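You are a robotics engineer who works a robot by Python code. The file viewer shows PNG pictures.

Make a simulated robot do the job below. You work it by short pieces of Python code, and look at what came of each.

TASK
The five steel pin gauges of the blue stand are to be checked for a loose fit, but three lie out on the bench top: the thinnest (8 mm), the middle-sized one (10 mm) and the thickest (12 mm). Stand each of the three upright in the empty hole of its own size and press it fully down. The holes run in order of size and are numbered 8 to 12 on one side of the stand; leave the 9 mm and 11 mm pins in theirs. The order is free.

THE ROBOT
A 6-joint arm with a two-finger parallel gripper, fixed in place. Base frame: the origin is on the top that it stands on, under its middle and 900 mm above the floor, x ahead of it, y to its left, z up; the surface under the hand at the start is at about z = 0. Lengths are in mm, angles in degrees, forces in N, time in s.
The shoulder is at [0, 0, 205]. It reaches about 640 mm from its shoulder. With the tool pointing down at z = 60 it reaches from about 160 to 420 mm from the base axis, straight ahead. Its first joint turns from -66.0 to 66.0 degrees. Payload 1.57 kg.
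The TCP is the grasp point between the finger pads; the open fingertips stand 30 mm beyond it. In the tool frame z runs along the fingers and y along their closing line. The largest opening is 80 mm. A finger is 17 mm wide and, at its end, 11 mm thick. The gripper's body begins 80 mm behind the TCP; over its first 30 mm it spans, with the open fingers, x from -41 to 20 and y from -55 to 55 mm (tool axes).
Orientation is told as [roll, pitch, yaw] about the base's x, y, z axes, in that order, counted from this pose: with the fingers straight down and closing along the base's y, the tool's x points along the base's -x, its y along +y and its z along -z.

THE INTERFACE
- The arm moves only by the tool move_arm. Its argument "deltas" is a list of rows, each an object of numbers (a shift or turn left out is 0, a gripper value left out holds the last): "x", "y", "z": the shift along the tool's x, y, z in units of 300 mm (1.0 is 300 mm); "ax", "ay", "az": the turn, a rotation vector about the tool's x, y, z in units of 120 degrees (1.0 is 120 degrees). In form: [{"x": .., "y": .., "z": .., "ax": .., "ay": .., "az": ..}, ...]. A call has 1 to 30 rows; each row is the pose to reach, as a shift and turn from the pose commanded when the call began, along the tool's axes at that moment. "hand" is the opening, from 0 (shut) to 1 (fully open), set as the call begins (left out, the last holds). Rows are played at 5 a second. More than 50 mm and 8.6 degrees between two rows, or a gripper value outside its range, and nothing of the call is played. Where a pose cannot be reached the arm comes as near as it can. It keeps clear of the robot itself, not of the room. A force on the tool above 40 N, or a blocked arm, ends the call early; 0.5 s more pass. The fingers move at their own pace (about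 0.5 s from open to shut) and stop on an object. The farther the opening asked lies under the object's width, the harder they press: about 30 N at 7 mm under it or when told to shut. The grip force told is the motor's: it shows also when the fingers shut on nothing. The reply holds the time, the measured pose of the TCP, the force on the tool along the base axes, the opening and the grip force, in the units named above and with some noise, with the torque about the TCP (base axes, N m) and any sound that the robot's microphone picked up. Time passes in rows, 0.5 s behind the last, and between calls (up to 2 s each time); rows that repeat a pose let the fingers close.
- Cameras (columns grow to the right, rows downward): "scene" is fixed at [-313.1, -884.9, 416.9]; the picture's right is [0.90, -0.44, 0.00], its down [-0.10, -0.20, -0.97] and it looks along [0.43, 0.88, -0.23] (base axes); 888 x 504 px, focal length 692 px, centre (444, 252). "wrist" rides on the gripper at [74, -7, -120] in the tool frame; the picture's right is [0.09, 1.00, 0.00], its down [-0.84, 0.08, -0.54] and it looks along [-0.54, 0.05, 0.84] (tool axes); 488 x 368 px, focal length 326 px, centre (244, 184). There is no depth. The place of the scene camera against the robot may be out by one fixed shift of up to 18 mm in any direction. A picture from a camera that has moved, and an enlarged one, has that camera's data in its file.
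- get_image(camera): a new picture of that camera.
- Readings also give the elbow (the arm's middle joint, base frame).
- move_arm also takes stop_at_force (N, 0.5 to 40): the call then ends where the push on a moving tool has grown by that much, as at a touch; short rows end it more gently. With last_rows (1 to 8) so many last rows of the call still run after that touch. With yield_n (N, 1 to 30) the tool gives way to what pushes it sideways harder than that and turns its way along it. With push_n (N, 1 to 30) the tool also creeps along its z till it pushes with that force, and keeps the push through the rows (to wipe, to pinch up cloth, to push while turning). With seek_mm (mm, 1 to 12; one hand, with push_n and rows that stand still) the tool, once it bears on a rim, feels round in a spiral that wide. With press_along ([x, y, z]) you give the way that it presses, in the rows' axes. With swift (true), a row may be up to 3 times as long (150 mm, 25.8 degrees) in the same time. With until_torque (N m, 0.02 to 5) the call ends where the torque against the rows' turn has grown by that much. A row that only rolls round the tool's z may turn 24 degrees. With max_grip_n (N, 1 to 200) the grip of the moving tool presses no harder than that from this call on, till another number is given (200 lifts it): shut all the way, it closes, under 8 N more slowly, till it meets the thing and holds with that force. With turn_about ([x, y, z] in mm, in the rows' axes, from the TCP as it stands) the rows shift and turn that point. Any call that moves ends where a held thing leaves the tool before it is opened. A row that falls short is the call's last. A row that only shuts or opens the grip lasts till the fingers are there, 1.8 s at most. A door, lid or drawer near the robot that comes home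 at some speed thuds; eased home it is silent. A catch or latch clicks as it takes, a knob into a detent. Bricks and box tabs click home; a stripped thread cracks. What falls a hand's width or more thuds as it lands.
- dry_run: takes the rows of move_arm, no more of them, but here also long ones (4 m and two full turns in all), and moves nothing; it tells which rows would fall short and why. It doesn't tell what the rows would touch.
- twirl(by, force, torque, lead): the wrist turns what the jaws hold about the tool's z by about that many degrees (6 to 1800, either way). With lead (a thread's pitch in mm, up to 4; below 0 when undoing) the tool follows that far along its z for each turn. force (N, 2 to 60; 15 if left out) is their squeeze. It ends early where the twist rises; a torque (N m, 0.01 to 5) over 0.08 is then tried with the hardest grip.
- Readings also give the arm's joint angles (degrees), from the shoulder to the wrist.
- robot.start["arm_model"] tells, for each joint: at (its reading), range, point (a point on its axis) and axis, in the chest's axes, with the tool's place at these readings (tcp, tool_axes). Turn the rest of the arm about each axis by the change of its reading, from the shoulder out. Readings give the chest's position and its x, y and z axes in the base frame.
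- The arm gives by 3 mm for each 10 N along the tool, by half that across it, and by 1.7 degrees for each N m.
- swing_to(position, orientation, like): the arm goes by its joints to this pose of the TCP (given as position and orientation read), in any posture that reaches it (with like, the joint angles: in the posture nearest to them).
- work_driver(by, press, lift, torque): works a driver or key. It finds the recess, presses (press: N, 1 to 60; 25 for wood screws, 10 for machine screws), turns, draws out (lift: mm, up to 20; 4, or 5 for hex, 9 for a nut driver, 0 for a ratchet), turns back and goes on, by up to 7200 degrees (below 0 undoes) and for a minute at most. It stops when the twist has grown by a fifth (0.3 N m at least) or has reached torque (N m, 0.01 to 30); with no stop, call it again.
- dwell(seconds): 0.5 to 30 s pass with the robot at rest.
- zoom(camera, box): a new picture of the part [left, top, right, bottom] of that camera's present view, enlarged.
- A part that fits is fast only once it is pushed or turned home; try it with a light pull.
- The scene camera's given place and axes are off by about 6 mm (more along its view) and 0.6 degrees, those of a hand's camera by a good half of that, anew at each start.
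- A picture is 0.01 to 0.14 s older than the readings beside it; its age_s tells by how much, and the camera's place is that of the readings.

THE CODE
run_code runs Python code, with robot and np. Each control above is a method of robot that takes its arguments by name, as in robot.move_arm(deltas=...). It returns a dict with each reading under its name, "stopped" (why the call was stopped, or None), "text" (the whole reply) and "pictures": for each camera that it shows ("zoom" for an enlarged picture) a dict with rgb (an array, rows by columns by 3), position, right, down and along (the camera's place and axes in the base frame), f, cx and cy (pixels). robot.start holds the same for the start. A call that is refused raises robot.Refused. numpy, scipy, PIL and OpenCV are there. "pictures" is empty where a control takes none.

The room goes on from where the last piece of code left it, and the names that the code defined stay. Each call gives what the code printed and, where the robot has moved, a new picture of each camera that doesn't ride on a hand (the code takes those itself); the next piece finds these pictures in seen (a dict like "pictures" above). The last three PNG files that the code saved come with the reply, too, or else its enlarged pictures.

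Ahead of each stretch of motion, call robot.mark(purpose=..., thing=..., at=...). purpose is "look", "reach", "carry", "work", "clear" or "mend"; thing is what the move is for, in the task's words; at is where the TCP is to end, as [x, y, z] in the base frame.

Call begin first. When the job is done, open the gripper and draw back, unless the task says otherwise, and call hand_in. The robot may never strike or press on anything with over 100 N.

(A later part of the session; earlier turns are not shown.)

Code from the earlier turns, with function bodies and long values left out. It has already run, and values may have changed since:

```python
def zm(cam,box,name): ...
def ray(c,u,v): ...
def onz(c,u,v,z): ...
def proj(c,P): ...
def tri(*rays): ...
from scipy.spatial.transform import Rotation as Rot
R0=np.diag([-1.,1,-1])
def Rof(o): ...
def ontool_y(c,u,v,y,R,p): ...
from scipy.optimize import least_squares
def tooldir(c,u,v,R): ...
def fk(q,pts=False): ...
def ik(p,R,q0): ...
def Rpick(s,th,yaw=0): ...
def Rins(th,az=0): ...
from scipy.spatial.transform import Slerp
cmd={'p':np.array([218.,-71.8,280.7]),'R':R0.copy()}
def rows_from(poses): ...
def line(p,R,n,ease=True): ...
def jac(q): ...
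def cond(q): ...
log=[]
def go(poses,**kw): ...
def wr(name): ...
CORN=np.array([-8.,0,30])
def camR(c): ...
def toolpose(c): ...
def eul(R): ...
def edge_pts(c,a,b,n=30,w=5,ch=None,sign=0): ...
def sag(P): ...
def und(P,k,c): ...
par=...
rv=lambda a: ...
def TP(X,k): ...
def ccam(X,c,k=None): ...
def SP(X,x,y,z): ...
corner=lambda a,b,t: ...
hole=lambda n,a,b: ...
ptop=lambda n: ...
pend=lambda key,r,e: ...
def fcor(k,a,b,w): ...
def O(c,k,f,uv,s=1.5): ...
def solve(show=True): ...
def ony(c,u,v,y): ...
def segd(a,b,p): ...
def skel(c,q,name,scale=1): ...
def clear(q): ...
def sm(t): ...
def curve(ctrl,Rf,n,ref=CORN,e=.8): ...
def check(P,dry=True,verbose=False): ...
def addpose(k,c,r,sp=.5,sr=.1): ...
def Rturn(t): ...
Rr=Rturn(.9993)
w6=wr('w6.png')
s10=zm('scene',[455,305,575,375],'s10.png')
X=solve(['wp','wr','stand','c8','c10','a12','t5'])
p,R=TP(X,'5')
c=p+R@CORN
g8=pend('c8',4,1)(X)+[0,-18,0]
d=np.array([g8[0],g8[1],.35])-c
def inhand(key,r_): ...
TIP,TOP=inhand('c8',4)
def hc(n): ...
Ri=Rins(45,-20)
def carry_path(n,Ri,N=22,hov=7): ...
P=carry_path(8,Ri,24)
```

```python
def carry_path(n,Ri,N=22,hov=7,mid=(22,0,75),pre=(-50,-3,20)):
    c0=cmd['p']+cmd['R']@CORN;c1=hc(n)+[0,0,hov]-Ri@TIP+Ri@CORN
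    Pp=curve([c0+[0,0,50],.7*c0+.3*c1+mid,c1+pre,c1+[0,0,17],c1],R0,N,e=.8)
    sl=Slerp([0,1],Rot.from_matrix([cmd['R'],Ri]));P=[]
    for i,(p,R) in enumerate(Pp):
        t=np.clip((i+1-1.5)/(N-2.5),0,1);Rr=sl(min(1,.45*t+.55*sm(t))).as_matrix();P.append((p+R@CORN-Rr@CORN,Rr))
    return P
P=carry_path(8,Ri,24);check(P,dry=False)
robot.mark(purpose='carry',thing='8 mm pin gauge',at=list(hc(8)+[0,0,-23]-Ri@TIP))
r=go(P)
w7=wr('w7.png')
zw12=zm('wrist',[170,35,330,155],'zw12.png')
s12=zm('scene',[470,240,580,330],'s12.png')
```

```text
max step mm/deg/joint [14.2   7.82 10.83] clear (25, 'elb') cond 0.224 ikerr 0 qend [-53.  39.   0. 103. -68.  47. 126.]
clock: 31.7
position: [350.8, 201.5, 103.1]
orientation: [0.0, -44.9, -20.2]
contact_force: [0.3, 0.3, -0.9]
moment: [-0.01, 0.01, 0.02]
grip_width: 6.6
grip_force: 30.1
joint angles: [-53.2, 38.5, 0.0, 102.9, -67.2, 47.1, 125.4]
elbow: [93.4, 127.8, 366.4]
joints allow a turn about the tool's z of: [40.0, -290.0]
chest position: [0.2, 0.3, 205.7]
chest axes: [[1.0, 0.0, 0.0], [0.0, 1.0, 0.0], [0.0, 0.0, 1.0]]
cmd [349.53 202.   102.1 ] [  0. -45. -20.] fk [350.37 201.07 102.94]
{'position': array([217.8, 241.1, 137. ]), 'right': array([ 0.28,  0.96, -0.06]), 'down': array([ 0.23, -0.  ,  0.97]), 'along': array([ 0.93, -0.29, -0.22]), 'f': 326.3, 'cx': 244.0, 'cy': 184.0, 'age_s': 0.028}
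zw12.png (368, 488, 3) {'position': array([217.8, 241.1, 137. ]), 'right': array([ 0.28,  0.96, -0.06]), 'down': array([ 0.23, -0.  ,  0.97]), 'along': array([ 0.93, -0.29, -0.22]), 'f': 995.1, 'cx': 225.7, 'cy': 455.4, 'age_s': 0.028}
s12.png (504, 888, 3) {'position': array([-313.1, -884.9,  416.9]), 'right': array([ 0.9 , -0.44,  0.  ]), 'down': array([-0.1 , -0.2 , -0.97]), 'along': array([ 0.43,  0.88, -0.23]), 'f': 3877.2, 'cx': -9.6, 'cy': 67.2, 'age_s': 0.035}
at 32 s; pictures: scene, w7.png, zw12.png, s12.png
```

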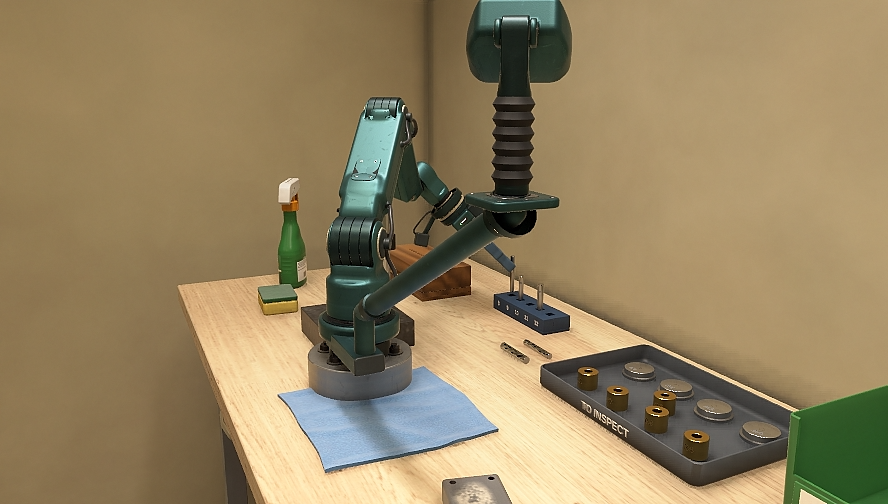

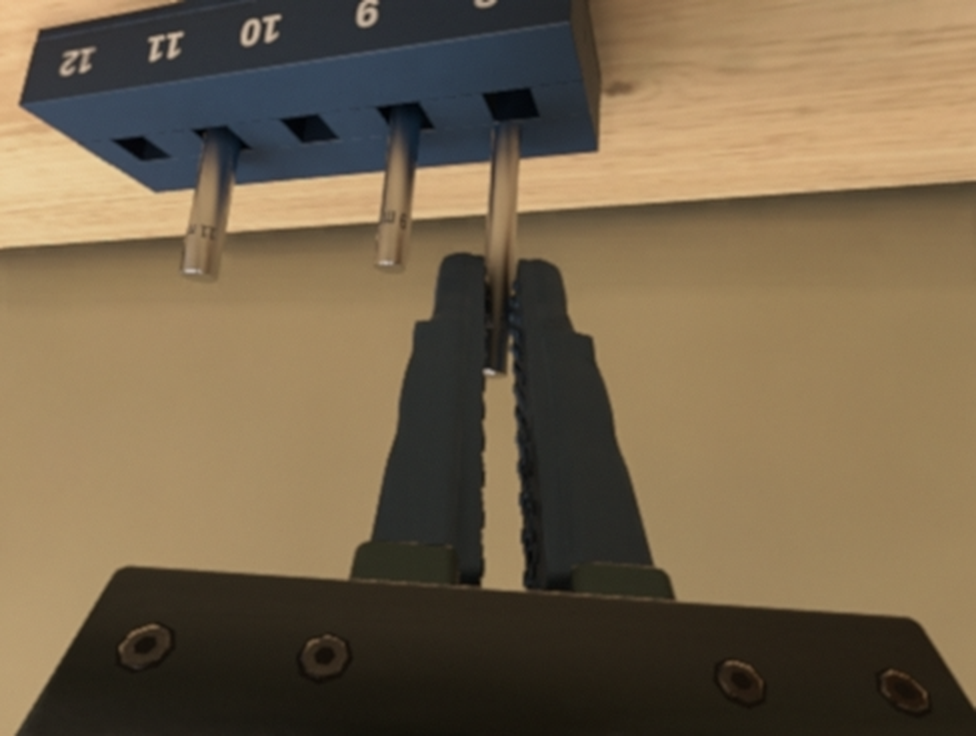

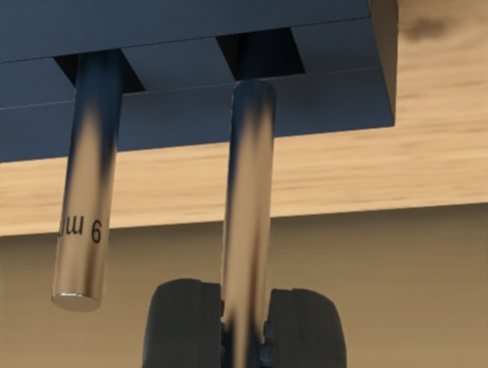

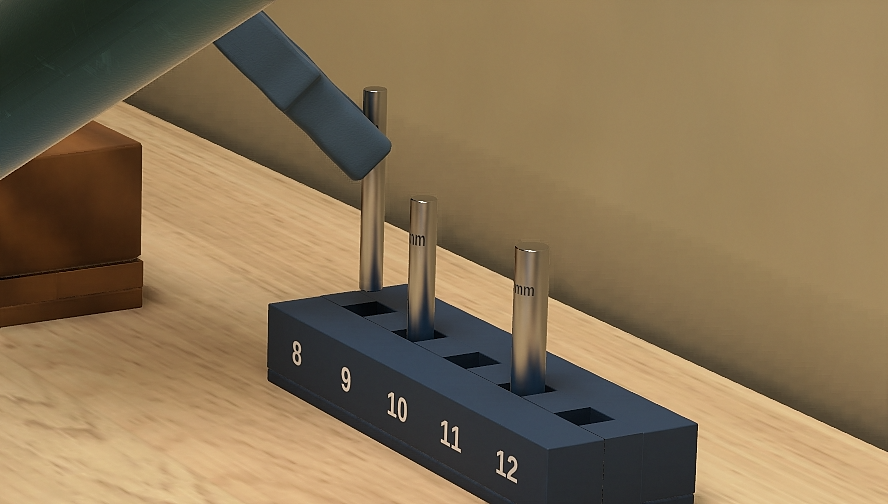

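```python
addpose('6',w7,log[-1])
for f,uv in [(hole(8,-1,-1),(215,37)),(hole(8,-1,1),(290,27)),(hole(8,1,1),(306,73)),(hole(8,1,-1),(234,81)),(hole(9,-1,-1),(52,57)),(hole(9,1,1),(146,91)),(corner(1,1,1),(394,125)),(ptop(9),(76,302))]: O(zw12,'6',f,uv)
for f,uv in [(corner(-1,-1,0),(40,30)),(corner(-1,-1,1),(19,105)),(corner(1,-1,1),(156,192)),(corner(-1,1,1),(570,21)),(ptop(11),(199,274))]: O(w7,'6',f,np.array(uv)/2,.7)
X=solve(['wp','wr','stand','t6'])
def cyl_fit(views,tip,top,r_,spans):
    # fit the pin's axis to its two silhouette edges in each view
    for it in range(2):
        E=[]
        for c,(s0,s1) in zip(views,spans):
            a=tip+(top-tip)*s0;b=tip+(top-tip)*s1;n=np.cross(b-a,a-c['position']);n/=np.linalg.norm(n)
            w=1.2*c['f']/np.linalg.norm(a-c['position'])
            for sg in (-1,1):
                for uv in edge_pts(c,proj(c,a+sg*r_*n),proj(c,b+sg*r_*n),n=16,w=w): E.append((ray(c,*uv),sg))
        def res(x):
            a=np.r_[x[:2],tip[2]];b=np.r_[x[2:4],top[2]];o=[]
            for (p,d),sg in E:
                n=np.cross(b-a,d);n/=np.linalg.norm(n);o.append((p-a)@n-sg*x[4])
            return o
        s=least_squares(res,np.r_[tip[:2],top[:2],r_],loss='cauchy',f_scale=.1)
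        tip=np.r_[s.x[:2],tip[2]];top=np.r_[s.x[2:4],top[2]]
    print('cyl r',round(s.x[4],2),'med res',round(float(np.median(np.abs(s.fun))),3),'tip',tip,'top',top)
    return tip,top
cw=ccam(X,zw12,'6');cs=ccam(X,s12)
tip,e1=tri(ray(cw,255,92),ray(cs,371,287));top,e2=tri(ray(ccam(X,w7,'6'),247.5,187),ray(cs,375,89))
print(tip,e1,top,e2,'hole',hc(8))
p,R=TP(X,'6');print('pred',p+R@TIP,p+R@TOP,'tcp',p)
tip,top=cyl_fit([cw,cs],tip,top,4,[(.03,.5),(.03,.95)])
print(proj(cs,hc(8)),proj(cw,hc(8)))
```

```text
wp [-1.88 -2.03 -3.67] +- [0.39 0.29 0.41]
wr [ 0.31  0.33 -0.22] +- [0.09 0.11 0.09]
stand [371.61 129.81   0.01 169.43  55.39  27.38  31.95  13.68  74.16] +- [0.37 0.34 0.13 0.39 0.22 0.17 0.08 0.1  0.28]
t6 [-0.2   0.37 -0.39 -0.    0.03 -0.  ] +- [0.42 0.42 0.34 0.08 0.1  0.09]
rms 0.5479329718071452 []
[371.47 193.06  35.23] [0.16, 0.16] [372.03 194.22 104.4 ] [0.02, 0.02] hole [371.6  193.71  27.38]
pred [371.38 193.45  35.06] [371.65 193.38 104.82] tcp [349.81 201.37 102.88]
cyl r 3.94 med res 0.046 tip [371.58 193.07  35.23] top [371.8 193.5 104.4]
[369.54 308.98] [261.33  54.85]
at 32 s; pictures: none, as the robot has not moved
```

```python
def insert(n,tip,top,over=2.2,fix=True):
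    h=hc(n);p0,Rc=cmd['p'].copy(),cmd['R'].copy()
    a=(top-tip)/np.linalg.norm(top-tip);w=np.degrees(np.cross(a,[0,0,1.])) if fix else np.zeros(3)
    dxy=np.r_[(h-tip)[:2],0];D=tip[2]-4.3;t0=p0+Rc@TIP
    zs_=list(D-2.5-np.array([1,.93,.82,.68,.52,.35,.2,.08,0])*(D-3.5))+list(np.linspace(D-1.4,D+over,5))
    P=[]
    for i,z in enumerate(zs_):
        k=min(1,(i+1)/2);R=rv(w*k)@Rc;P.append((t0+dxy*k-[0,0,z]-R@TIP,R))
    print('dxy',dxy,'turn',w,'depth',D)
    return P
P=insert(8,tip,top)
robot.mark(purpose='work',thing='8 mm pin gauge, pressed fully down in hole 8',at=list(P[-1][0]))
r=go(P,stop_at_force=14)
zw13=zm('wrist',[170,70,330,200],'zw13.png')
s13=zm('scene',[475,255,575,330],'s13.png')
```

```text
dxy [0.02 0.64 0.  ] turn [ 0.35 -0.18  0.  ] depth 30.93032475193751
clock: 34.8
position: [350.6, 202.7, 71.5]
orientation: [0.8, -45.2, -20.7]
contact_force: [-1.1, -0.5, 8.2]
moment: [-0.09, -0.08, 0.0]
grip_width: 6.6
grip_force: 30.2
joint angles: [-52.6, 43.0, 0.0, 105.3, -74.7, 44.5, 135.2]
elbow: [103.2, 135.5, 355.2]
joints allow a turn about the tool's z of: [30.0, -300.0]
chest position: [0.2, 0.3, 205.7]
chest axes: [[1.0, 0.0, 0.0001], [0.0, 1.0, 0.0], [-0.0001, 0.0, 1.0]]
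cmd [349.34 202.22  68.95] [  0.56 -45.04 -20.39] fk [349.88 201.97  72.55]
zw13.png (368, 488, 3) {'position': array([217.4, 242. , 104.7]), 'right': array([ 0.28,  0.96, -0.06]), 'down': array([ 0.22, -0.01,  0.98]), 'along': array([ 0.93, -0.29, -0.21]), 'f': 923.6, 'cx': 227.0, 'cy': 322.7, 'age_s': 0.021}
s13.png (504, 888, 3) {'position': array([-313.1, -884.9,  416.9]), 'right': array([ 0.9 , -0.44,  0.  ]), 'down': array([-0.1 , -0.2 , -0.97]), 'along': array([ 0.43,  0.88, -0.23]), 'f': 4652.7, 'cx': -100.3, 'cy': -20.2, 'age_s': 0.027}
at 35 s; pictures: scene, zw13.png, s13.png
```

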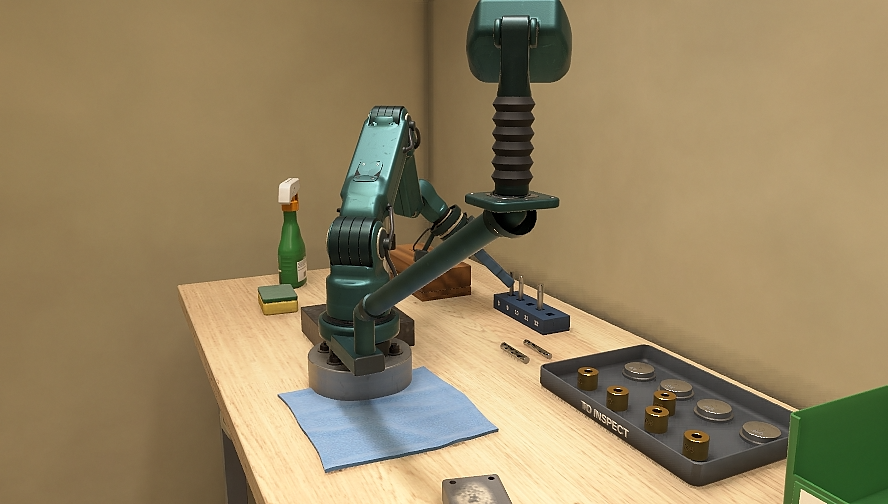

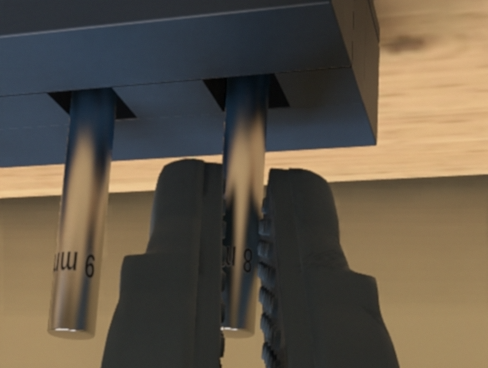

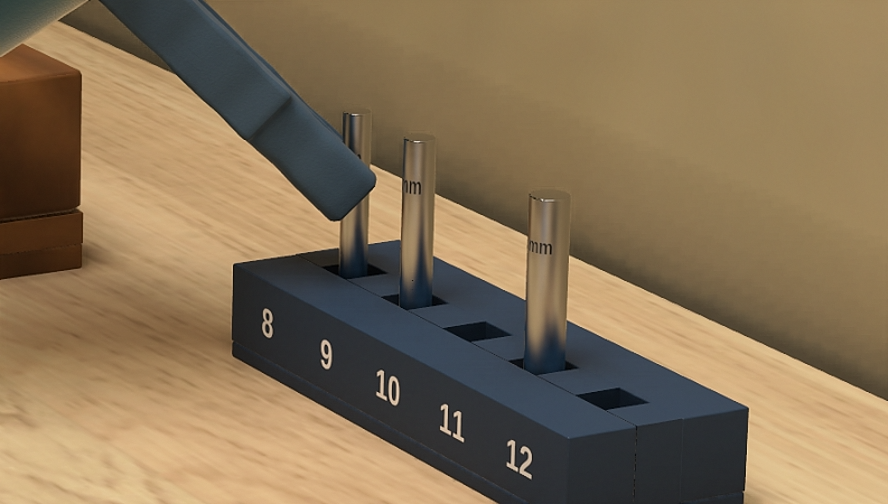

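```python
def back_path(g,Rg,N=26,zend=0.,lift=(-45,4,32),mid=(15,0,20)):
    c0=cmd['p']+cmd['R']@CORN;c1=np.array([g[0],g[1],zend]);b=-cmd['R'][:,2]
    Pp=curve([c0+b*30,c0+lift,np.r_[(.35*c0+.65*c1)[:2],65]+[-12,0,0],c1+[0,0,38],c1],R0,N,e=.8)
    sl=Slerp([0,1],Rot.from_matrix([cmd['R'],Rg]));P=[]
    for i,(p,R) in enumerate(Pp):
        t=np.clip((i+1-3.5)/(N-6),0,1);Rr=sl(min(1,.5*t+.5*sm(t))).as_matrix();P.append((p+R@CORN-Rr@CORN,Rr))
    return P
print('top z',ony(ccam(X,s13),357,111,193.7))
robot.mark(purpose='clear',thing='8 mm pin gauge',at=list(cmd['p']+[0,0,2]))
r=go([(cmd['p']+[0,0,2],cmd['R'])])
r=go([(cmd['p'].copy(),cmd['R'])],hand=22/80)
g=pend('c10',5,1)(X)+rv([0,0,X['c10'][2]])@[0,-18,0]
P=back_path(g,Rpick(-1,45,X['c10'][2]),27,-.1);check(P,verbose=True)
s14=zm('scene',[475,255,595,375],'s14.png')
```

```text
top z [371.12 193.7   74.15]
clock: 35.3
position: [350.8, 202.6, 71.5]
orientation: [0.8, -45.2, -20.7]
contact_force: [0.0, -1.2, 3.7]
moment: [-0.04, -0.13, 0.02]
grip_width: 6.6
grip_force: 30.1
joint angles: [-52.5, 43.0, 0.0, 105.3, -74.7, 44.4, 135.2]
elbow: [105.7, 135.4, 355.8]
joints allow a turn about the tool's z of: [30.0, -300.0]
chest position: [0.2, 0.3, 205.7]
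chest axes: [[1.0, 0.0, 0.0], [0.0, 1.0, 0.0], [0.0, 0.0, 1.0]]
cmd [349.34 202.22  70.95] [  0.56 -45.04 -20.39] fk [350.15 201.67  72.36]
clock: 35.9
position: [350.1, 201.4, 71.3]
orientation: [0.8, -45.2, -20.7]
contact_force: [-0.7, 0.7, 0.1]
mean force: [0.11, 0.18, 1.17]
moment: [0.02, 0.0, 0.02]
grip_width: 21.6
grip_force: 0.1
joint angles: [-52.5, 43.2, 0.0, 105.4, -74.9, 44.3, 135.6]
elbow: [103.4, 134.6, 353.0]
joints allow a turn about the tool's z of: [30.0, -300.0]
chest position: [0.2, 0.3, 205.7]
chest axes: [[1.0, 0.0, 0.0], [0.0, 1.0, 0.0], [0.0, 0.0, 1.0]]
cmd [349.34 202.22  70.95] [  0.56 -45.04 -20.39] fk [349.76 201.59  70.81]
[373. 194.  58.] [-53.  43.   0. 105. -74.  45. 135.] (25, 'fore') 0.214 [205. 254. 224.]
[369. 195.  61.] [-54.  42.   0. 106. -73.  45. 134.] (25, 'fore') 0.216 [202. 255. 228.]
[365. 196.  65.] [-55.  41.   0. 106. -72.  46. 134.] (24, 'fore') 0.22 [197. 256. 232.]
[359. 198.  70.] [-56.  39.   0. 107. -70.  46. 130.] (25, 'fore') 0.223 [193. 257. 239.]
[352. 199.  76.] [-56.  37.   0. 106. -65.  46. 123.] (28, 'fore') 0.225 [191. 256. 251.]
[343. 199.  81.] [-57.  35.   0. 106. -60.  47. 114.] (32, 'fore') 0.23 [189. 254. 262.]
[335. 193.  84.] [-57.  33.   0. 108. -56.  46. 106.] (33, 'fore') 0.234 [189. 247. 271.]
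[330. 181.  83.] [-55.  30.   0. 109. -52.  46.  96.] (34, 'cam') 0.235 [193. 235. 278.]
[327. 169.  82.] [-53.  29.   0. 110. -48.  45.  85.] (30, 'cam') 0.239 [200. 223. 283.]
[324. 156.  80.] [-51.  28.   0. 109. -44.  46.  73.] (34, 'cam') 0.247 [208. 212. 288.]
[321. 142.  78.] [-49.  27.   0. 108. -39.  47.  61.] (45, 'cam') 0.257 [218. 201. 291.]
[319. 128.  75.] [-46.  28.   0. 107. -35.  49.  48.] (58, 'fore') 0.27 [229. 192. 293.]
[316. 114.  73.] [-44.  28.   0. 105. -32.  52.  37.] (67, 'fore') 0.282 [240. 183. 294.]
[314. 100.  70.] [-42.  30.   0. 103. -30.  55.  26.] (74, 'fore') 0.292 [250. 177. 293.]
[311.  86.  67.] [-40.  31.   0. 101. -29.  57.  17.] (80, 'fore') 0.299 [260. 171. 289.]
[309.  72.  63.] [-38.  33.   0.  99. -28.  60.   8.] (84, 'fore') 0.304 [269. 167. 284.]
[306.  59.  59.] [-37.  35.   0.  98. -29.  62.   1.] (86, 'fore') 0.307 [276. 164. 278.]
[303.  46.  55.] [-36.  37.   0.  98. -29.  64.  -6.] (87, 'fore') 0.309 [282. 161. 270.]
[300.  34.  51.] [-35.  39.   0.  97. -31.  66. -12.] (87, 'fore') 0.311 [286. 159. 260.]
[298.  24.  45.] [-35.  41.   0.  97. -32.  66. -16.] (83, 'upper') 0.311 [289. 159. 248.]
[296.  15.  38.] [-34.  43.   0.  98. -34.  67. -20.] (78, 'upper') 0.311 [291. 159. 235.]
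[294.   9.  30.] [-35.  46.   0.  97. -35.  67. -23.] (73, 'upper') 0.309 [292. 161. 221.]
[293.   5.  21.] [-35.  48.   0.  97. -37.  67. -25.] (66, 'upper') 0.307 [293. 164. 207.]
[293.   3.  14.] [-35.  51.   0.  96. -38.  68. -27.] (61, 'upper') 0.304 [294. 168. 194.]
[292.   2.   8.] [-35.  53.   0.  96. -38.  68. -28.] (57, 'upper') 0.302 [294. 169. 186.]
[292.   2.   3.] [-35.  53.   0.  96. -39.  67. -27.] (56, 'upper') 0.3 [294. 169. 181.]
[292.   2.  -0.] [-35.  54.   0.  96. -39.  66. -27.] (55, 'upper') 0.299 [294. 169. 178.]
max step mm/deg/joint [14.18  7.85 12.44] clear (24, 'fore') cond 0.214 ikerr 0 qend [-35.  54.   0.  96. -39.  66. -27.]
every row is in reach
s14.png (504, 888, 3) {'position': array([-313.1, -884.9,  416.9]), 'right': array([ 0.9 , -0.44,  0.  ]), 'down': array([-0.1 , -0.2 , -0.97]), 'along': array([ 0.43,  0.88, -0.23]), 'f': 2907.9, 'cx': 61.8, 'cy': -12.6, 'age_s': 0.041}
at 36 s; pictures: scene, s14.png
```

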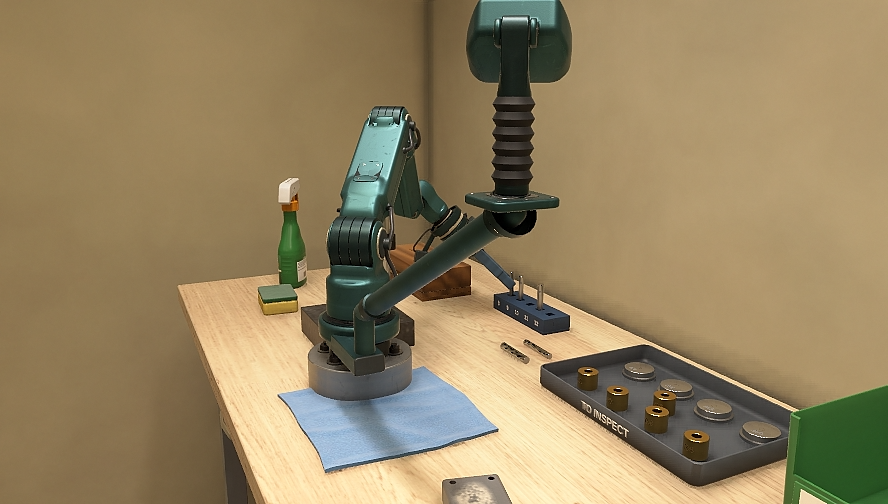

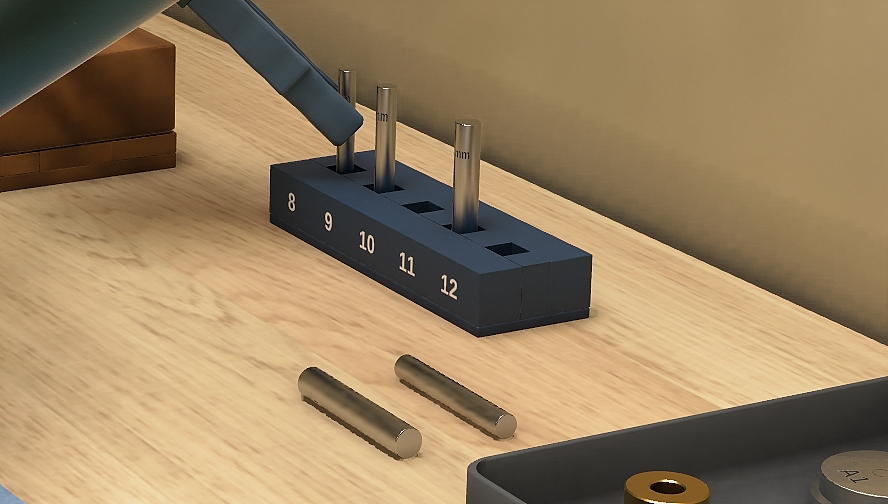

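```python
robot.mark(purpose='reach',thing='10 mm pin gauge',at=list(P[-1][0]))
r=go(P)
w8=wr('w8.png')
s15=zm('scene',[480,265,600,375],'s15.png')
s16=zm('scene',[495,320,585,372],'s16.png')
```

```text
clock: 41.7
position: [293.1, 17.0, 26.6]
orientation: [-0.1, 45.0, 89.7]
contact_force: [0.1, -0.9, -0.6]
moment: [0.02, 0.03, 0.0]
grip_width: 21.6
grip_force: 0.0
joint angles: [-35.2, 53.8, 0.0, 95.4, -38.9, 66.7, -26.9]
elbow: [161.4, 115.3, 321.9]
joints allow a turn about the tool's z of: [200.0, -140.0]
chest position: [0.2, 0.3, 205.7]
chest axes: [[1.0, 0.0, 0.0], [0.0, 1.0, 0.0], [0.0, 0.0, 1.0]]
cmd [292.47  17.59  26.77] [-0.   45.   89.53] fk [293.4   17.39  28.04]
{'position': array([298.7,  50.8, 165.6]), 'right': array([-1.  , -0.06,  0.07]), 'down': array([-0.07,  0.98, -0.21]), 'along': array([-0.05, -0.21, -0.98]), 'f': 326.3, 'cx': 244.0, 'cy': 184.0, 'age_s': 0.021}
s15.png (504, 888, 3) {'position': array([-313.1, -884.9,  416.9]), 'right': array([ 0.9 , -0.44,  0.  ]), 'down': array([-0.1 , -0.2 , -0.97]), 'along': array([ 0.43,  0.88, -0.23]), 'f': 3172.3, 'cx': 4.1, 'cy': -59.6, 'age_s': 0.027}
s16.png (504, 888, 3) {'position': array([-313.1, -884.9,  416.9]), 'right': array([ 0.9 , -0.44,  0.  ]), 'down': array([-0.1 , -0.2 , -0.97]), 'along': array([ 0.43,  0.88, -0.23]), 'f': 6710.6, 'cx': -486.5, 'cy': -659.1, 'age_s': 0.027}
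at 42 s; pictures: scene, w8.png, s15.png, s16.png
```

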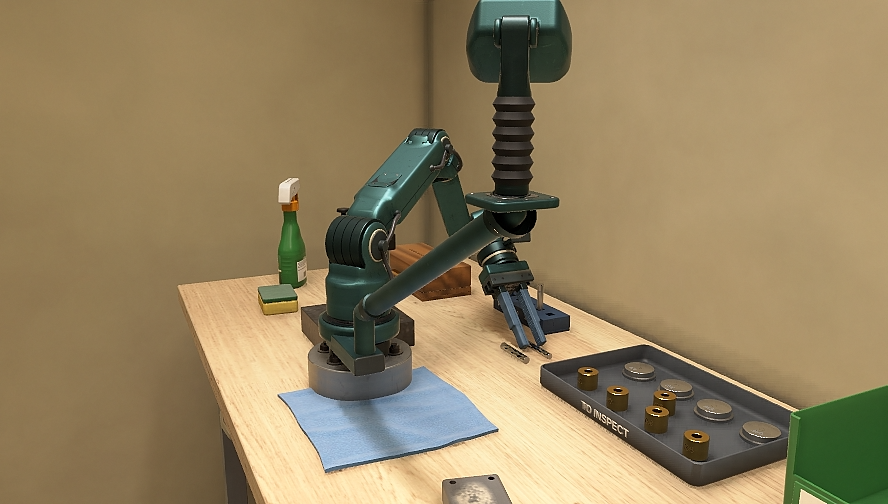

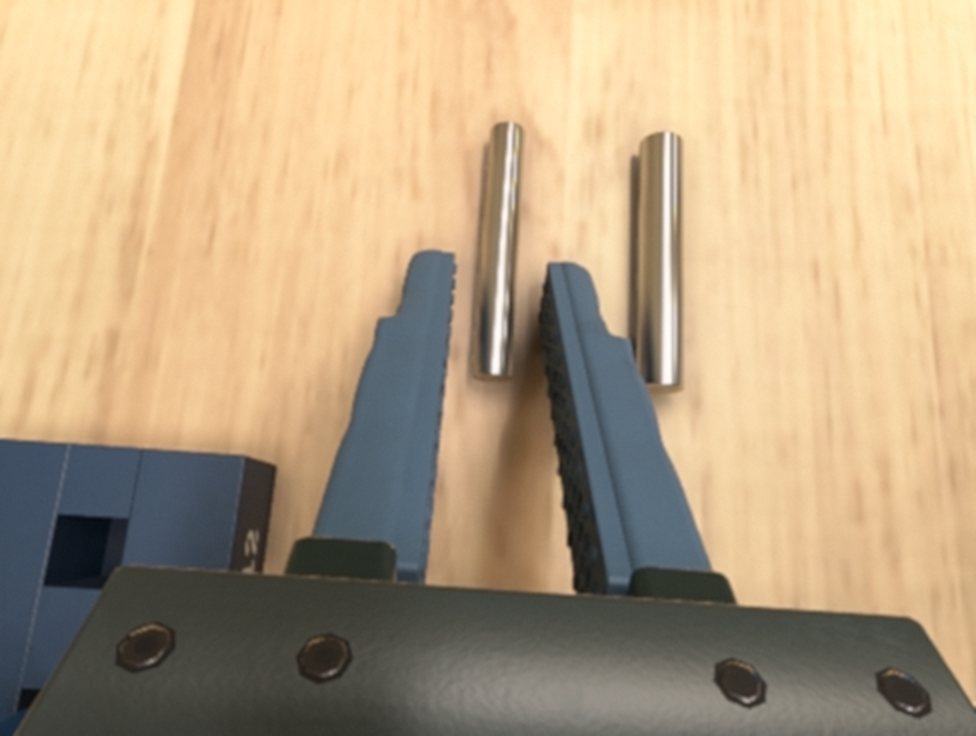

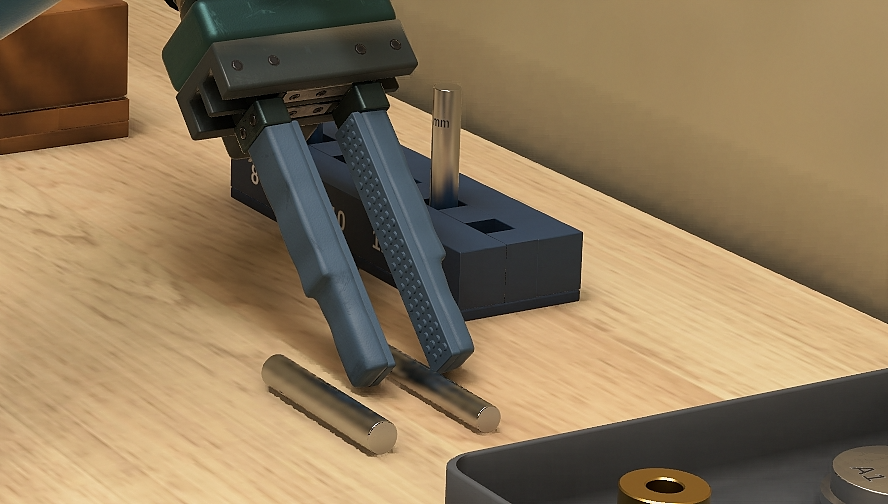

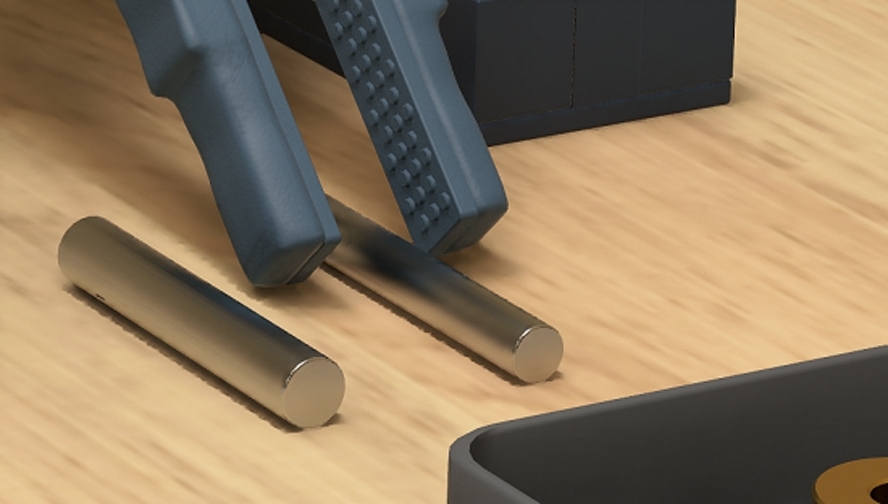

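```python
addpose('7',w8,log[-1])
for f,uv in [(pend('c10',5,-1),(507,127)),(pend('c10',5,1),(493,377)),(pend('a12',6,-1),(662,138)),(pend('a12',6,1),(659,388)),(corner(-1,-1,0),(277,465)),(corner(-1,-1,1),(246,456)),(hole(12,1,-1),(57,514)),(hole(12,-1,-1),(129,518)),(hole(12,1,1),(43,585))]: O(w8,'7',f,np.array(uv)/2,.7)
for f,uv in [(fcor('7',1,-1,21.7),(461,220)),(fcor('7',-1,1,21.7),(303,282)),(fcor('7',1,1,21.7),(341,239))]: O(s16,None,f,uv,2)
X=solve(['stand','c10','a12','t7'])
p,R=TP(X,'7');print('corner',p+R@CORN)
dz=np.clip(.5-(p+R@CORN)[2],-1,0)
r=go([(cmd['p']+[0,0,dz],cmd['R'].copy())]*2,hand=0)
TIP,TOP=inhand('c10',5);print(TIP,TOP)
P=carry_path(10,Ri,23,mid=(-3,0,72),pre=(-48,-3,20));check(P,verbose=True)
def pinclear(P,others):
    return min(round(segd(p+R@TIP,p+R@TOP,np.r_[hc(n)[:2],z])-11.5,1) for p,R in P for n in others for z in (30,45,60,74))
print(pinclear(P,(8,9,11)),[tuple((p+R@TIP).round().astype(int).tolist()) for p,R in P])
zw14=zm('wrist',[170,55,330,215],'zw14.png')
```

```text
stand [371.63 129.89   0.04 169.38  55.46  27.37  31.95  13.69  74.15] +- [0.35 0.31 0.13 0.37 0.21 0.16 0.08 0.09 0.28]
c10 [292.44 -14.93   0.04] +- [0.33 0.36 0.37]
a12 [249.64 -15.01  -0.08] +- [0.26 0.26 0.23]
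t7 [-0.08  0.03 -0.57  0.05  0.02 -0.07] +- [0.28 0.32 0.25 0.1  0.1  0.09]
rms 0.570910040304899 [(127, array([-0.04,  2.09]))]
corner [292.61   1.96   0.53]
clock: 42.5
position: [293.1, 16.9, 26.4]
orientation: [-0.1, 45.0, 89.7]
contact_force: [-0.3, 0.0, -0.1]
mean force: [0.1, 0.02, 0.11]
moment: [0.03, 0.01, -0.01]
grip_width: 8.8
grip_force: 30.5
joint angles: [-35.2, 53.8, 0.0, 95.5, -38.9, 66.6, -26.9]
elbow: [161.4, 115.3, 321.9]
joints allow a turn about the tool's z of: [200.0, -140.0]
chest position: [0.2, 0.3, 205.7]
chest axes: [[1.0, 0.0, 0.0], [0.0, 1.0, 0.0], [0.0, 0.0, 1.0]]
cmd [292.47  17.59  26.74] [-0.   45.   89.53] fk [293.15  17.33  27.71]
[31.4   0.   63.58] [-17.94   0.    14.11]
[292.   2.   3.] [-35.  53.   0.  96. -39.  67. -27.] (56, 'upper') 0.3 [294. 169. 181.]
[292.   2.   8.] [-35.  52.   0.  96. -38.  67. -27.] (59, 'upper') 0.302 [293. 167. 188.]
[293.   3.  15.] [-34.  49.   0.  98. -37.  66. -25.] (65, 'upper') 0.306 [293. 162. 200.]
[293.   3.  24.] [-34.  46.   0.  99. -36.  65. -22.] (73, 'upper') 0.309 [291. 156. 215.]
[294.   5.  34.] [-33.  42.   0. 101. -35.  64. -19.] (81, 'upper') 0.312 [289. 149. 231.]
[295.   7.  45.] [-32.  39.   0. 102. -34.  64. -16.] (88, 'fore') 0.315 [287. 142. 248.]
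[298.  11.  56.] [-32.  35.   0. 103. -33.  63. -12.] (93, 'fore') 0.316 [283. 136. 265.]
[301.  17.  68.] [-32.  31.   0. 103. -31.  62.  -8.] (96, 'upper') 0.317 [279. 132. 282.]
[305.  25.  78.] [-32.  28.   0. 104. -30.  61.  -3.] (98, 'upper') 0.315 [274. 129. 297.]
[310.  35.  87.] [-33.  26.   0. 104. -29.  60.   4.] (100, 'upper') 0.312 [268. 129. 308.]
[314.  48.  94.] [-34.  23.   0. 105. -29.  57.  12.] (99, 'fore') 0.307 [260. 132. 316.]
[317.  62.  98.] [-36.  22.   0. 107. -30.  55.  21.] (93, 'fore') 0.299 [250. 137. 320.]
[320.  76. 101.] [-38.  20.   0. 110. -32.  52.  32.] (84, 'fore') 0.288 [239. 144. 321.]
[322.  90. 103.] [-41.  19.   0. 112. -36.  48.  45.] (72, 'fore') 0.273 [228. 153. 319.]
[326. 103. 104.] [-43.  19.   0. 115. -40.  46.  58.] (60, 'fore') 0.257 [218. 162. 315.]
[332. 115. 105.] [-45.  20.   0. 116. -46.  44.  71.] (51, 'fore') 0.241 [212. 171. 310.]
[341. 124. 105.] [-46.  21.   0. 117. -52.  42.  83.] (45, 'fore') 0.227 [209. 178. 303.]
[351. 127. 104.] [-45.  22.   0. 118. -58.  40.  95.] (41, 'fore') 0.213 [210. 182. 295.]
[361. 128. 103.] [-44.  24.   0. 118. -65.  39. 106.] (39, 'fore') 0.203 [211. 183. 287.]
[369. 128.  99.] [-44.  26.   0. 119. -72.  39. 117.] (37, 'fore') 0.198 [212. 185. 277.]
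[374. 128.  94.] [-43.  27.   0. 120. -78.  39. 127.] (34, 'fore') 0.197 [210. 188. 266.]
[375. 128.  89.] [-43.  29.   0. 121. -83.  40. 136.] (31, 'fore') 0.2 [208. 189. 256.]
[375. 128.  86.] [-43.  29.   0. 122. -84.  39. 137.] (31, 'fore') 0.199 [208. 189. 253.]
max step mm/deg/joint [14.08  8.19 13.12] clear (31, 'fore') cond 0.197 ikerr 0 qend [-43.  29.   0. 122. -84.  39. 137.]
every row is in reach
18.6 [(292, -50, 7), (291, -49, 12), (289, -49, 17), (287, -48, 24), (284, -46, 31), (283, -43, 39), (282, -37, 47), (282, -29, 54), (284, -19, 60), (287, -5, 64), (290, 11, 66), (293, 29, 67), (296, 47, 65), (299, 66, 63), (304, 84, 61), (313, 100, 59), (324, 112, 57), (338, 119, 55), (350, 123, 53), (361, 126, 48), (368, 128, 43), (371, 130, 38), (372, 130, 34)]
zw14.png (368, 488, 3) {'position': array([298.7,  50.6, 165.5]), 'right': array([-1.  , -0.06,  0.07]), 'down': array([-0.07,  0.98, -0.21]), 'along': array([-0.05, -0.21, -0.98]), 'f': 750.4, 'cx': 230.2, 'cy': 296.7, 'age_s': 0.019}
at 43 s; pictures: scene, zw14.png
```

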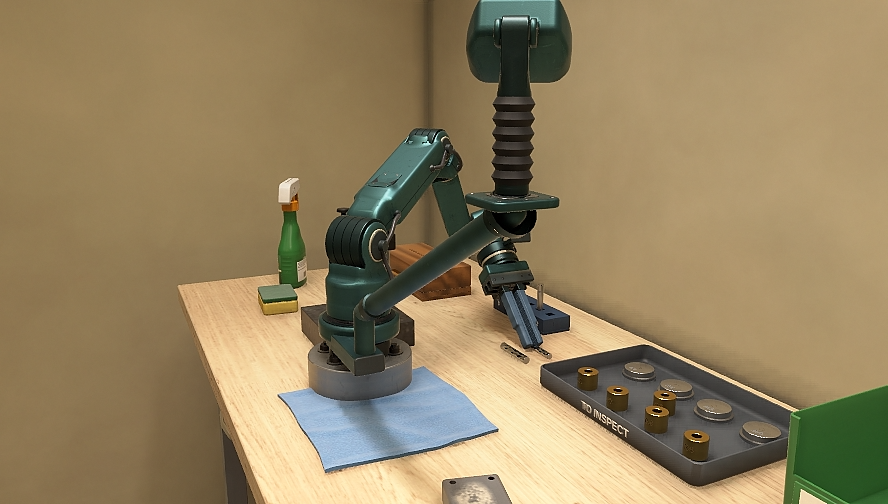

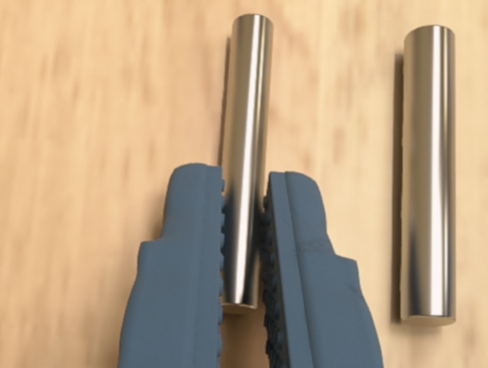

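```python
robot.mark(purpose='carry',thing='10 mm pin gauge',at=list(hc(10)+[0,0,-23]-Ri@TIP))
r=go(P)
w9=wr('w9.png')
zw15=zm('wrist',[170,35,330,155],'zw15.png')
s17=zm('scene',[480,255,580,335],'s17.png')
```

```text
clock: 47.7
position: [350.0, 136.6, 101.6]
orientation: [0.0, -44.8, -19.8]
contact_force: [-0.8, -0.6, -0.1]
moment: [0.0, 0.01, 0.01]
grip_width: 8.8
grip_force: 29.9
joint angles: [-42.9, 29.2, 0.0, 121.6, -84.2, 39.0, 136.4]
elbow: [96.3, 88.8, 391.2]
joints allow a turn about the tool's z of: [30.0, -310.0]
chest position: [0.2, 0.3, 205.7]
chest axes: [[1.0, 0.0, 0.0], [0.0, 1.0, 0.0], [0.0, 0.0, 1.0]]
cmd [350.25 137.68 101.53] [ -0. -45. -20.] fk [350.45 137.26 102.05]
{'position': array([218.7, 176.7, 135.4]), 'right': array([ 0.28,  0.96, -0.06]), 'down': array([0.22, 0.  , 0.97]), 'along': array([ 0.93, -0.28, -0.21]), 'f': 326.3, 'cx': 244.0, 'cy': 184.0, 'age_s': 0.039}
zw15.png (368, 488, 3) {'position': array([218.7, 176.7, 135.4]), 'right': array([ 0.28,  0.96, -0.06]), 'down': array([0.22, 0.  , 0.97]), 'along': array([ 0.93, -0.28, -0.21]), 'f': 995.1, 'cx': 225.7, 'cy': 455.4, 'age_s': 0.039}
s17.png (504, 888, 3) {'position': array([-313.1, -884.9,  416.9]), 'right': array([ 0.9 , -0.44,  0.  ]), 'down': array([-0.1 , -0.2 , -0.97]), 'along': array([ 0.43,  0.88, -0.23]), 'f': 4361.9, 'cx': -97.8, 'cy': -18.9, 'age_s': 0.046}
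at 48 s; pictures: scene, w9.png, zw15.png, s17.png
```

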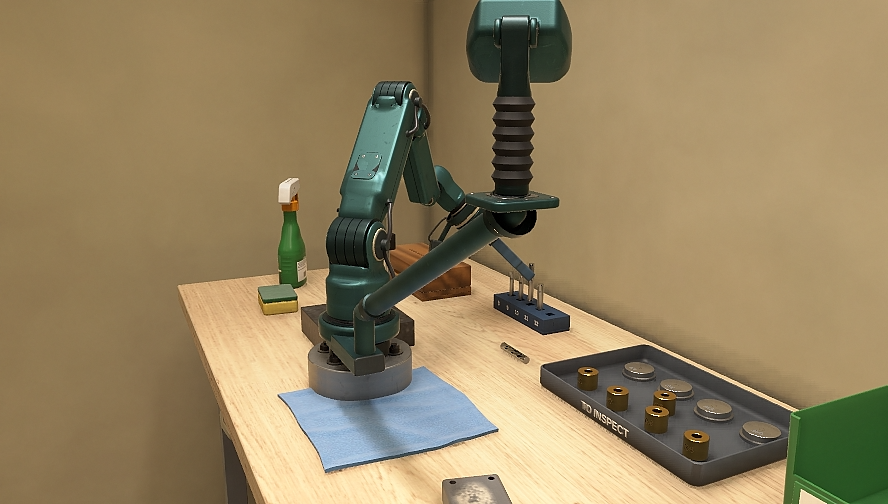

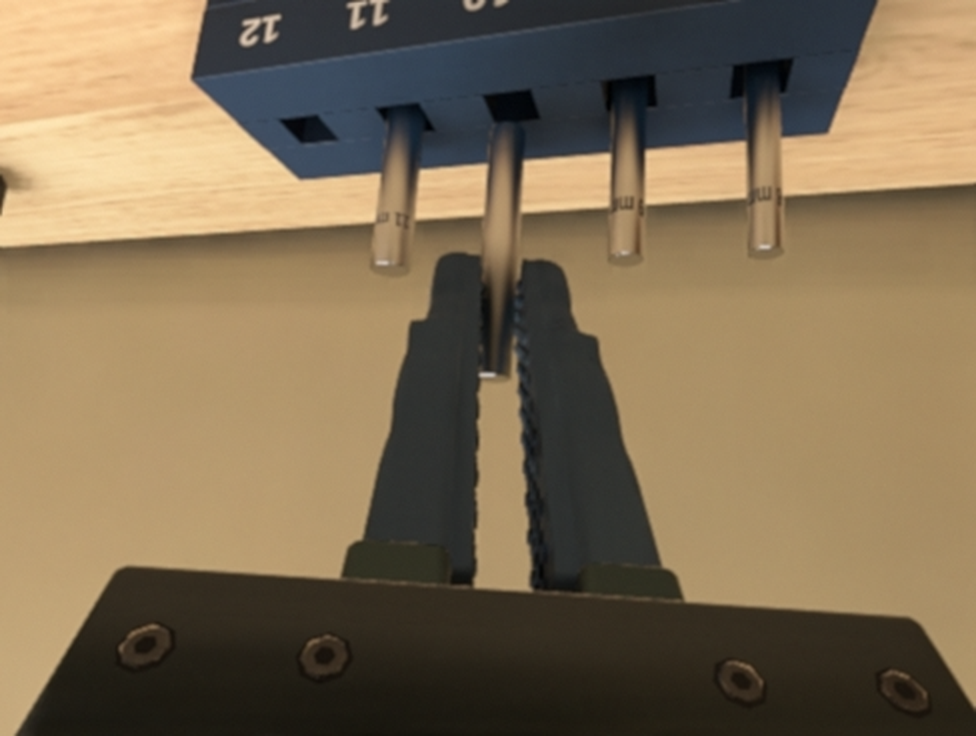

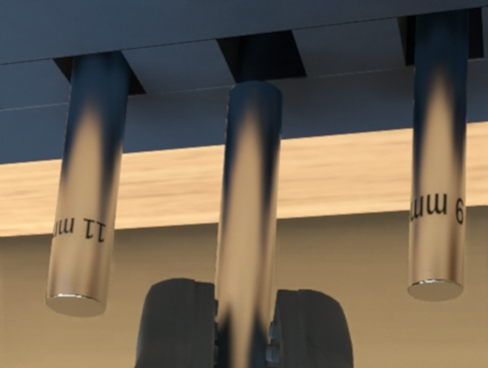

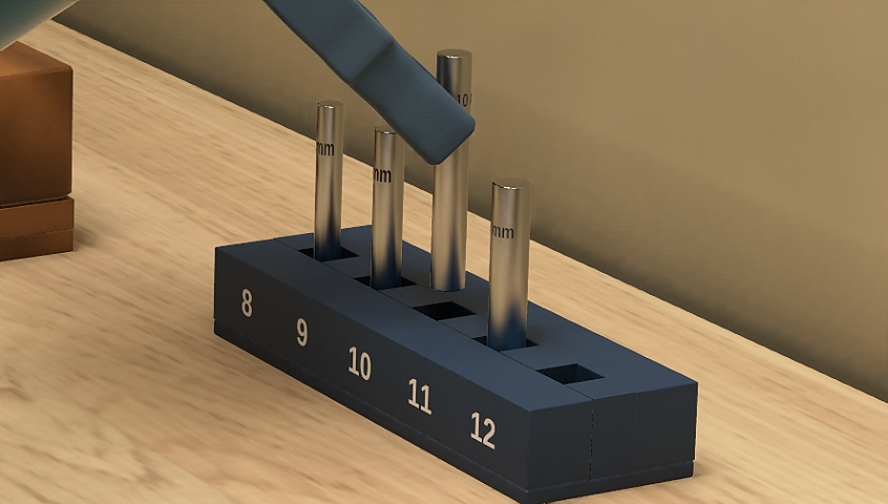

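```python
addpose('8',w9,log[-1])
for f,uv in [(hole(10,-1,-1),(216,39)),(hole(10,-1,1),(291,30)),(hole(10,1,1),(307,76)),(hole(10,1,-1),(235,83)),(hole(11,-1,-1),(52,59)),(hole(11,1,1),(147,93)),(ptop(11),(76,306)),(ptop(9),(435,291)),(hole(9,-1,-1),(398,16)),(hole(9,1,1),(483,57))]: O(zw15,'8',f,uv)
for f,uv in [(corner(-1,-1,1),(191,78)),(corner(1,-1,1),(301,179)),(corner(1,1,1),(829,133))]: O(w9,'8',f,np.array(uv)/2,.7)
X=solve(['stand','t8'])
cw=ccam(X,zw15,'8');cs=ccam(X,s17)
tip,e1=tri(ray(cw,256,96),ray(cs,448,286));top,e2=tri(ray(ccam(X,w9,'8'),247.5,188.5),ray(cs,454.5,53))
print(tip,e1,top,e2,'hole',hc(10))
p,R=TP(X,'8');print('pred',p+R@TIP,p+R@TOP,'tcp',p)
tip,top=cyl_fit([cw,cs],tip,top,5,[(.03,.5),(.03,.95)])
assert np.abs((tip-hc(10))[:2]).max()<1.5 and np.abs((tip-top)[:2]).max()<1.5
P=insert(10,tip,top,over=2.6)
robot.mark(purpose='work',thing='10 mm pin gauge, pressed fully down in hole 10',at=list(P[-1][0]))
r=go(P,stop_at_force=14)
zw16=zm('wrist',[170,70,330,200],'zw16.png')
s18=zm('scene',[480,255,580,335],'s18.png')
```

```text
stand [371.62 129.89   0.06 169.38  55.46  27.4   31.96  13.69  74.26] +- [0.31 0.26 0.11 0.35 0.2  0.16 0.07 0.08 0.23]
t8 [ 0.03  0.06 -0.26 -0.   -0.01 -0.02] +- [0.37 0.3  0.28 0.08 0.1  0.09]
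rms 0.5689056949231531 [(127, array([-0.05,  2.09]))]
[371.98 129.05  35.05] [0.1, 0.1] [372.55 130.13 104.32] [0.16, 0.16] hole [371.62 129.89  27.4 ]
pred [371.48 129.33  34.64] [371.61 129.37 104.51] tcp [350.28 137.05 101.86]
cyl r 4.93 med res 0.068 tip [371.98 129.11  35.05] top [371.99 129.14 104.32]
dxy [-0.36  0.79  0.  ] turn [ 0.03 -0.    0.  ] depth 30.754442118973937
clock: 50.9
position: [350.2, 136.7, 71.7]
orientation: [0.2, -45.1, -20.1]
contact_force: [-0.6, -0.4, 6.4]
moment: [-0.08, -0.07, -0.04]
grip_width: 8.8
grip_force: 30.0
joint angles: [-41.7, 35.0, 0.0, 122.9, -94.3, 38.7, 148.1]
elbow: [110.8, 100.0, 377.2]
joints allow a turn about the tool's z of: [20.0, -320.0]
chest position: [0.2, 0.3, 205.7]
chest axes: [[1.0, 0.0, 0.0001], [0.0, 1.0, 0.0], [-0.0001, 0.0, 1.0]]
cmd [349.88 138.43  68.18] [  0.04 -44.99 -20.03] fk [350.37 137.6   71.25]
zw16.png (368, 488, 3) {'position': array([217.1, 177.6, 104. ]), 'right': array([ 0.28,  0.96, -0.06]), 'down': array([0.22, 0.  , 0.98]), 'along': array([ 0.93, -0.29, -0.21]), 'f': 923.6, 'cx': 227.0, 'cy': 322.7, 'age_s': 0.048}
s18.png (504, 888, 3) {'position': array([-313.1, -884.9,  416.9]), 'right': array([ 0.9 , -0.44,  0.  ]), 'down': array([-0.1 , -0.2 , -0.97]), 'along': array([ 0.43,  0.88, -0.23]), 'f': 4361.9, 'cx': -97.8, 'cy': -18.9, 'age_s': 0.022}
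at 51 s; pictures: scene, zw16.png, s18.png
```

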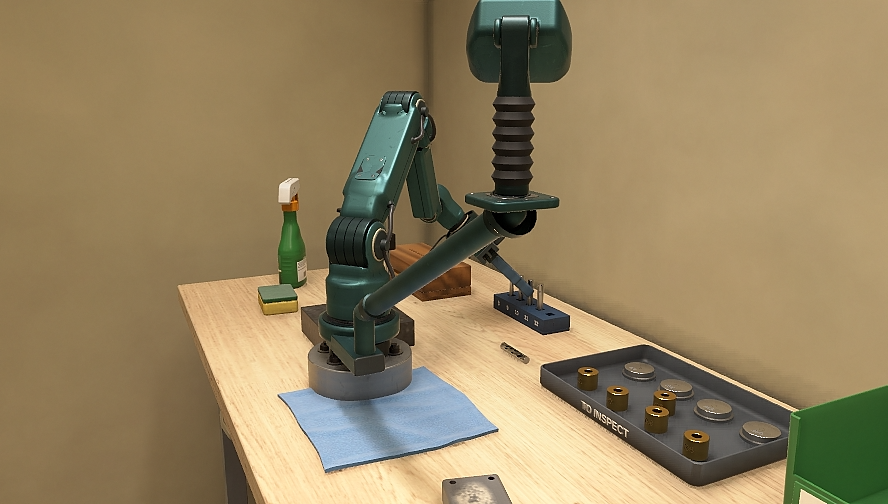

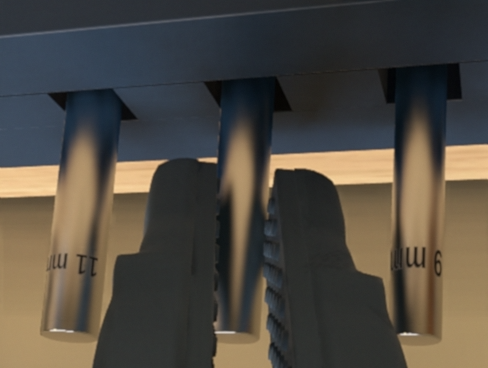

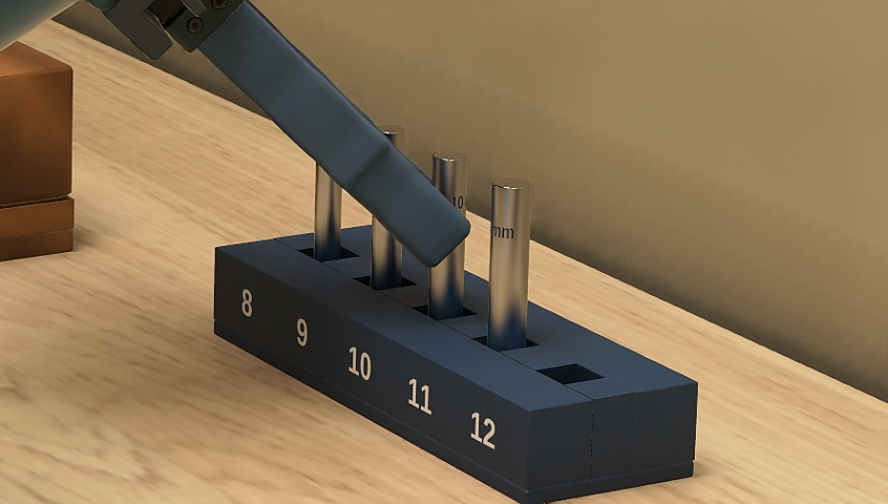

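```python
addpose('9',zw16,log[-1])
for f,uv in [(hole(10,-1,-1),(204,82)),(hole(10,1,1),(292,110)),(hole(11,-1,-1),(46,94)),(hole(11,1,1),(137,120)),(ptop(11),(70,336)),(ptop(9),(414,339)),(hole(9,-1,-1),(378,69)),(hole(9,1,1),(462,99))]: O(zw16,'9',f,uv)
X=solve(['t9']);p,R=TP(X,'9');cw=ccam(X,zw16,'9')
for uv in [(116,256),(141,253),(152,180),(377,278),(348,273),(340,205),(387,320),(403,360)]:
    o,d=ray(cw,*uv);o=R.T@(o-p);d=R.T@d;print(uv,o+d*(8-o[0])/d[0],o+d*(0-o[0])/d[0])
for n in (9,10,11): print(n,[R.T@(np.r_[hc(n)[:2],z]-p) for z in (74,60,45)])
print('top z',ony(ccam(X,s18),450,154,129.9))
```

```text
t9 [ 0.18  0.18 -0.23  0.03 -0.    0.01] +- [0.38 0.26 0.25 0.09 0.1  0.1 ]
rms 0.5639955990625856 [(127, array([-0.07,  2.1 ]))]
(116, 256) [  8.   -19.17  -7.06] [  0.   -20.43   7.44]
(141, 253) [  8.   -15.72  -5.54] [  0.   -16.55   9.16]
(152, 180) [  8.   -15.97  20.3 ] [  0.   -16.83  38.22]
(377, 278) [ 8.   18.61 -6.99] [ 0.   22.06  7.53]
(348, 273) [ 8.   14.45 -6.23] [ 0.   17.38  8.38]
(340, 205) [ 8.   15.63 17.01] [ 0.   18.71 34.51]
(387, 320) [  8.    18.43 -18.4 ] [ 0.   21.85 -5.3 ]
(403, 360) [  8.    19.12 -27.71] [  0.    22.63 -15.78]
9 [array([-10.4 ,  30.19,   6.62]), array([-0.48, 30.18, 16.49]), array([10.15, 30.17, 27.08])]
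10 [array([-18.14,   0.15,  14.35]), array([-8.21,  0.14, 24.23]), array([ 2.42,  0.13, 34.81])]
11 [array([-25.87, -29.9 ,  22.09]), array([-15.95, -29.91,  31.96]), array([ -5.32, -29.92,  42.54])]
top z [371.94 129.9   74.59]
at 51 s; pictures: none, as the robot has not moved
```

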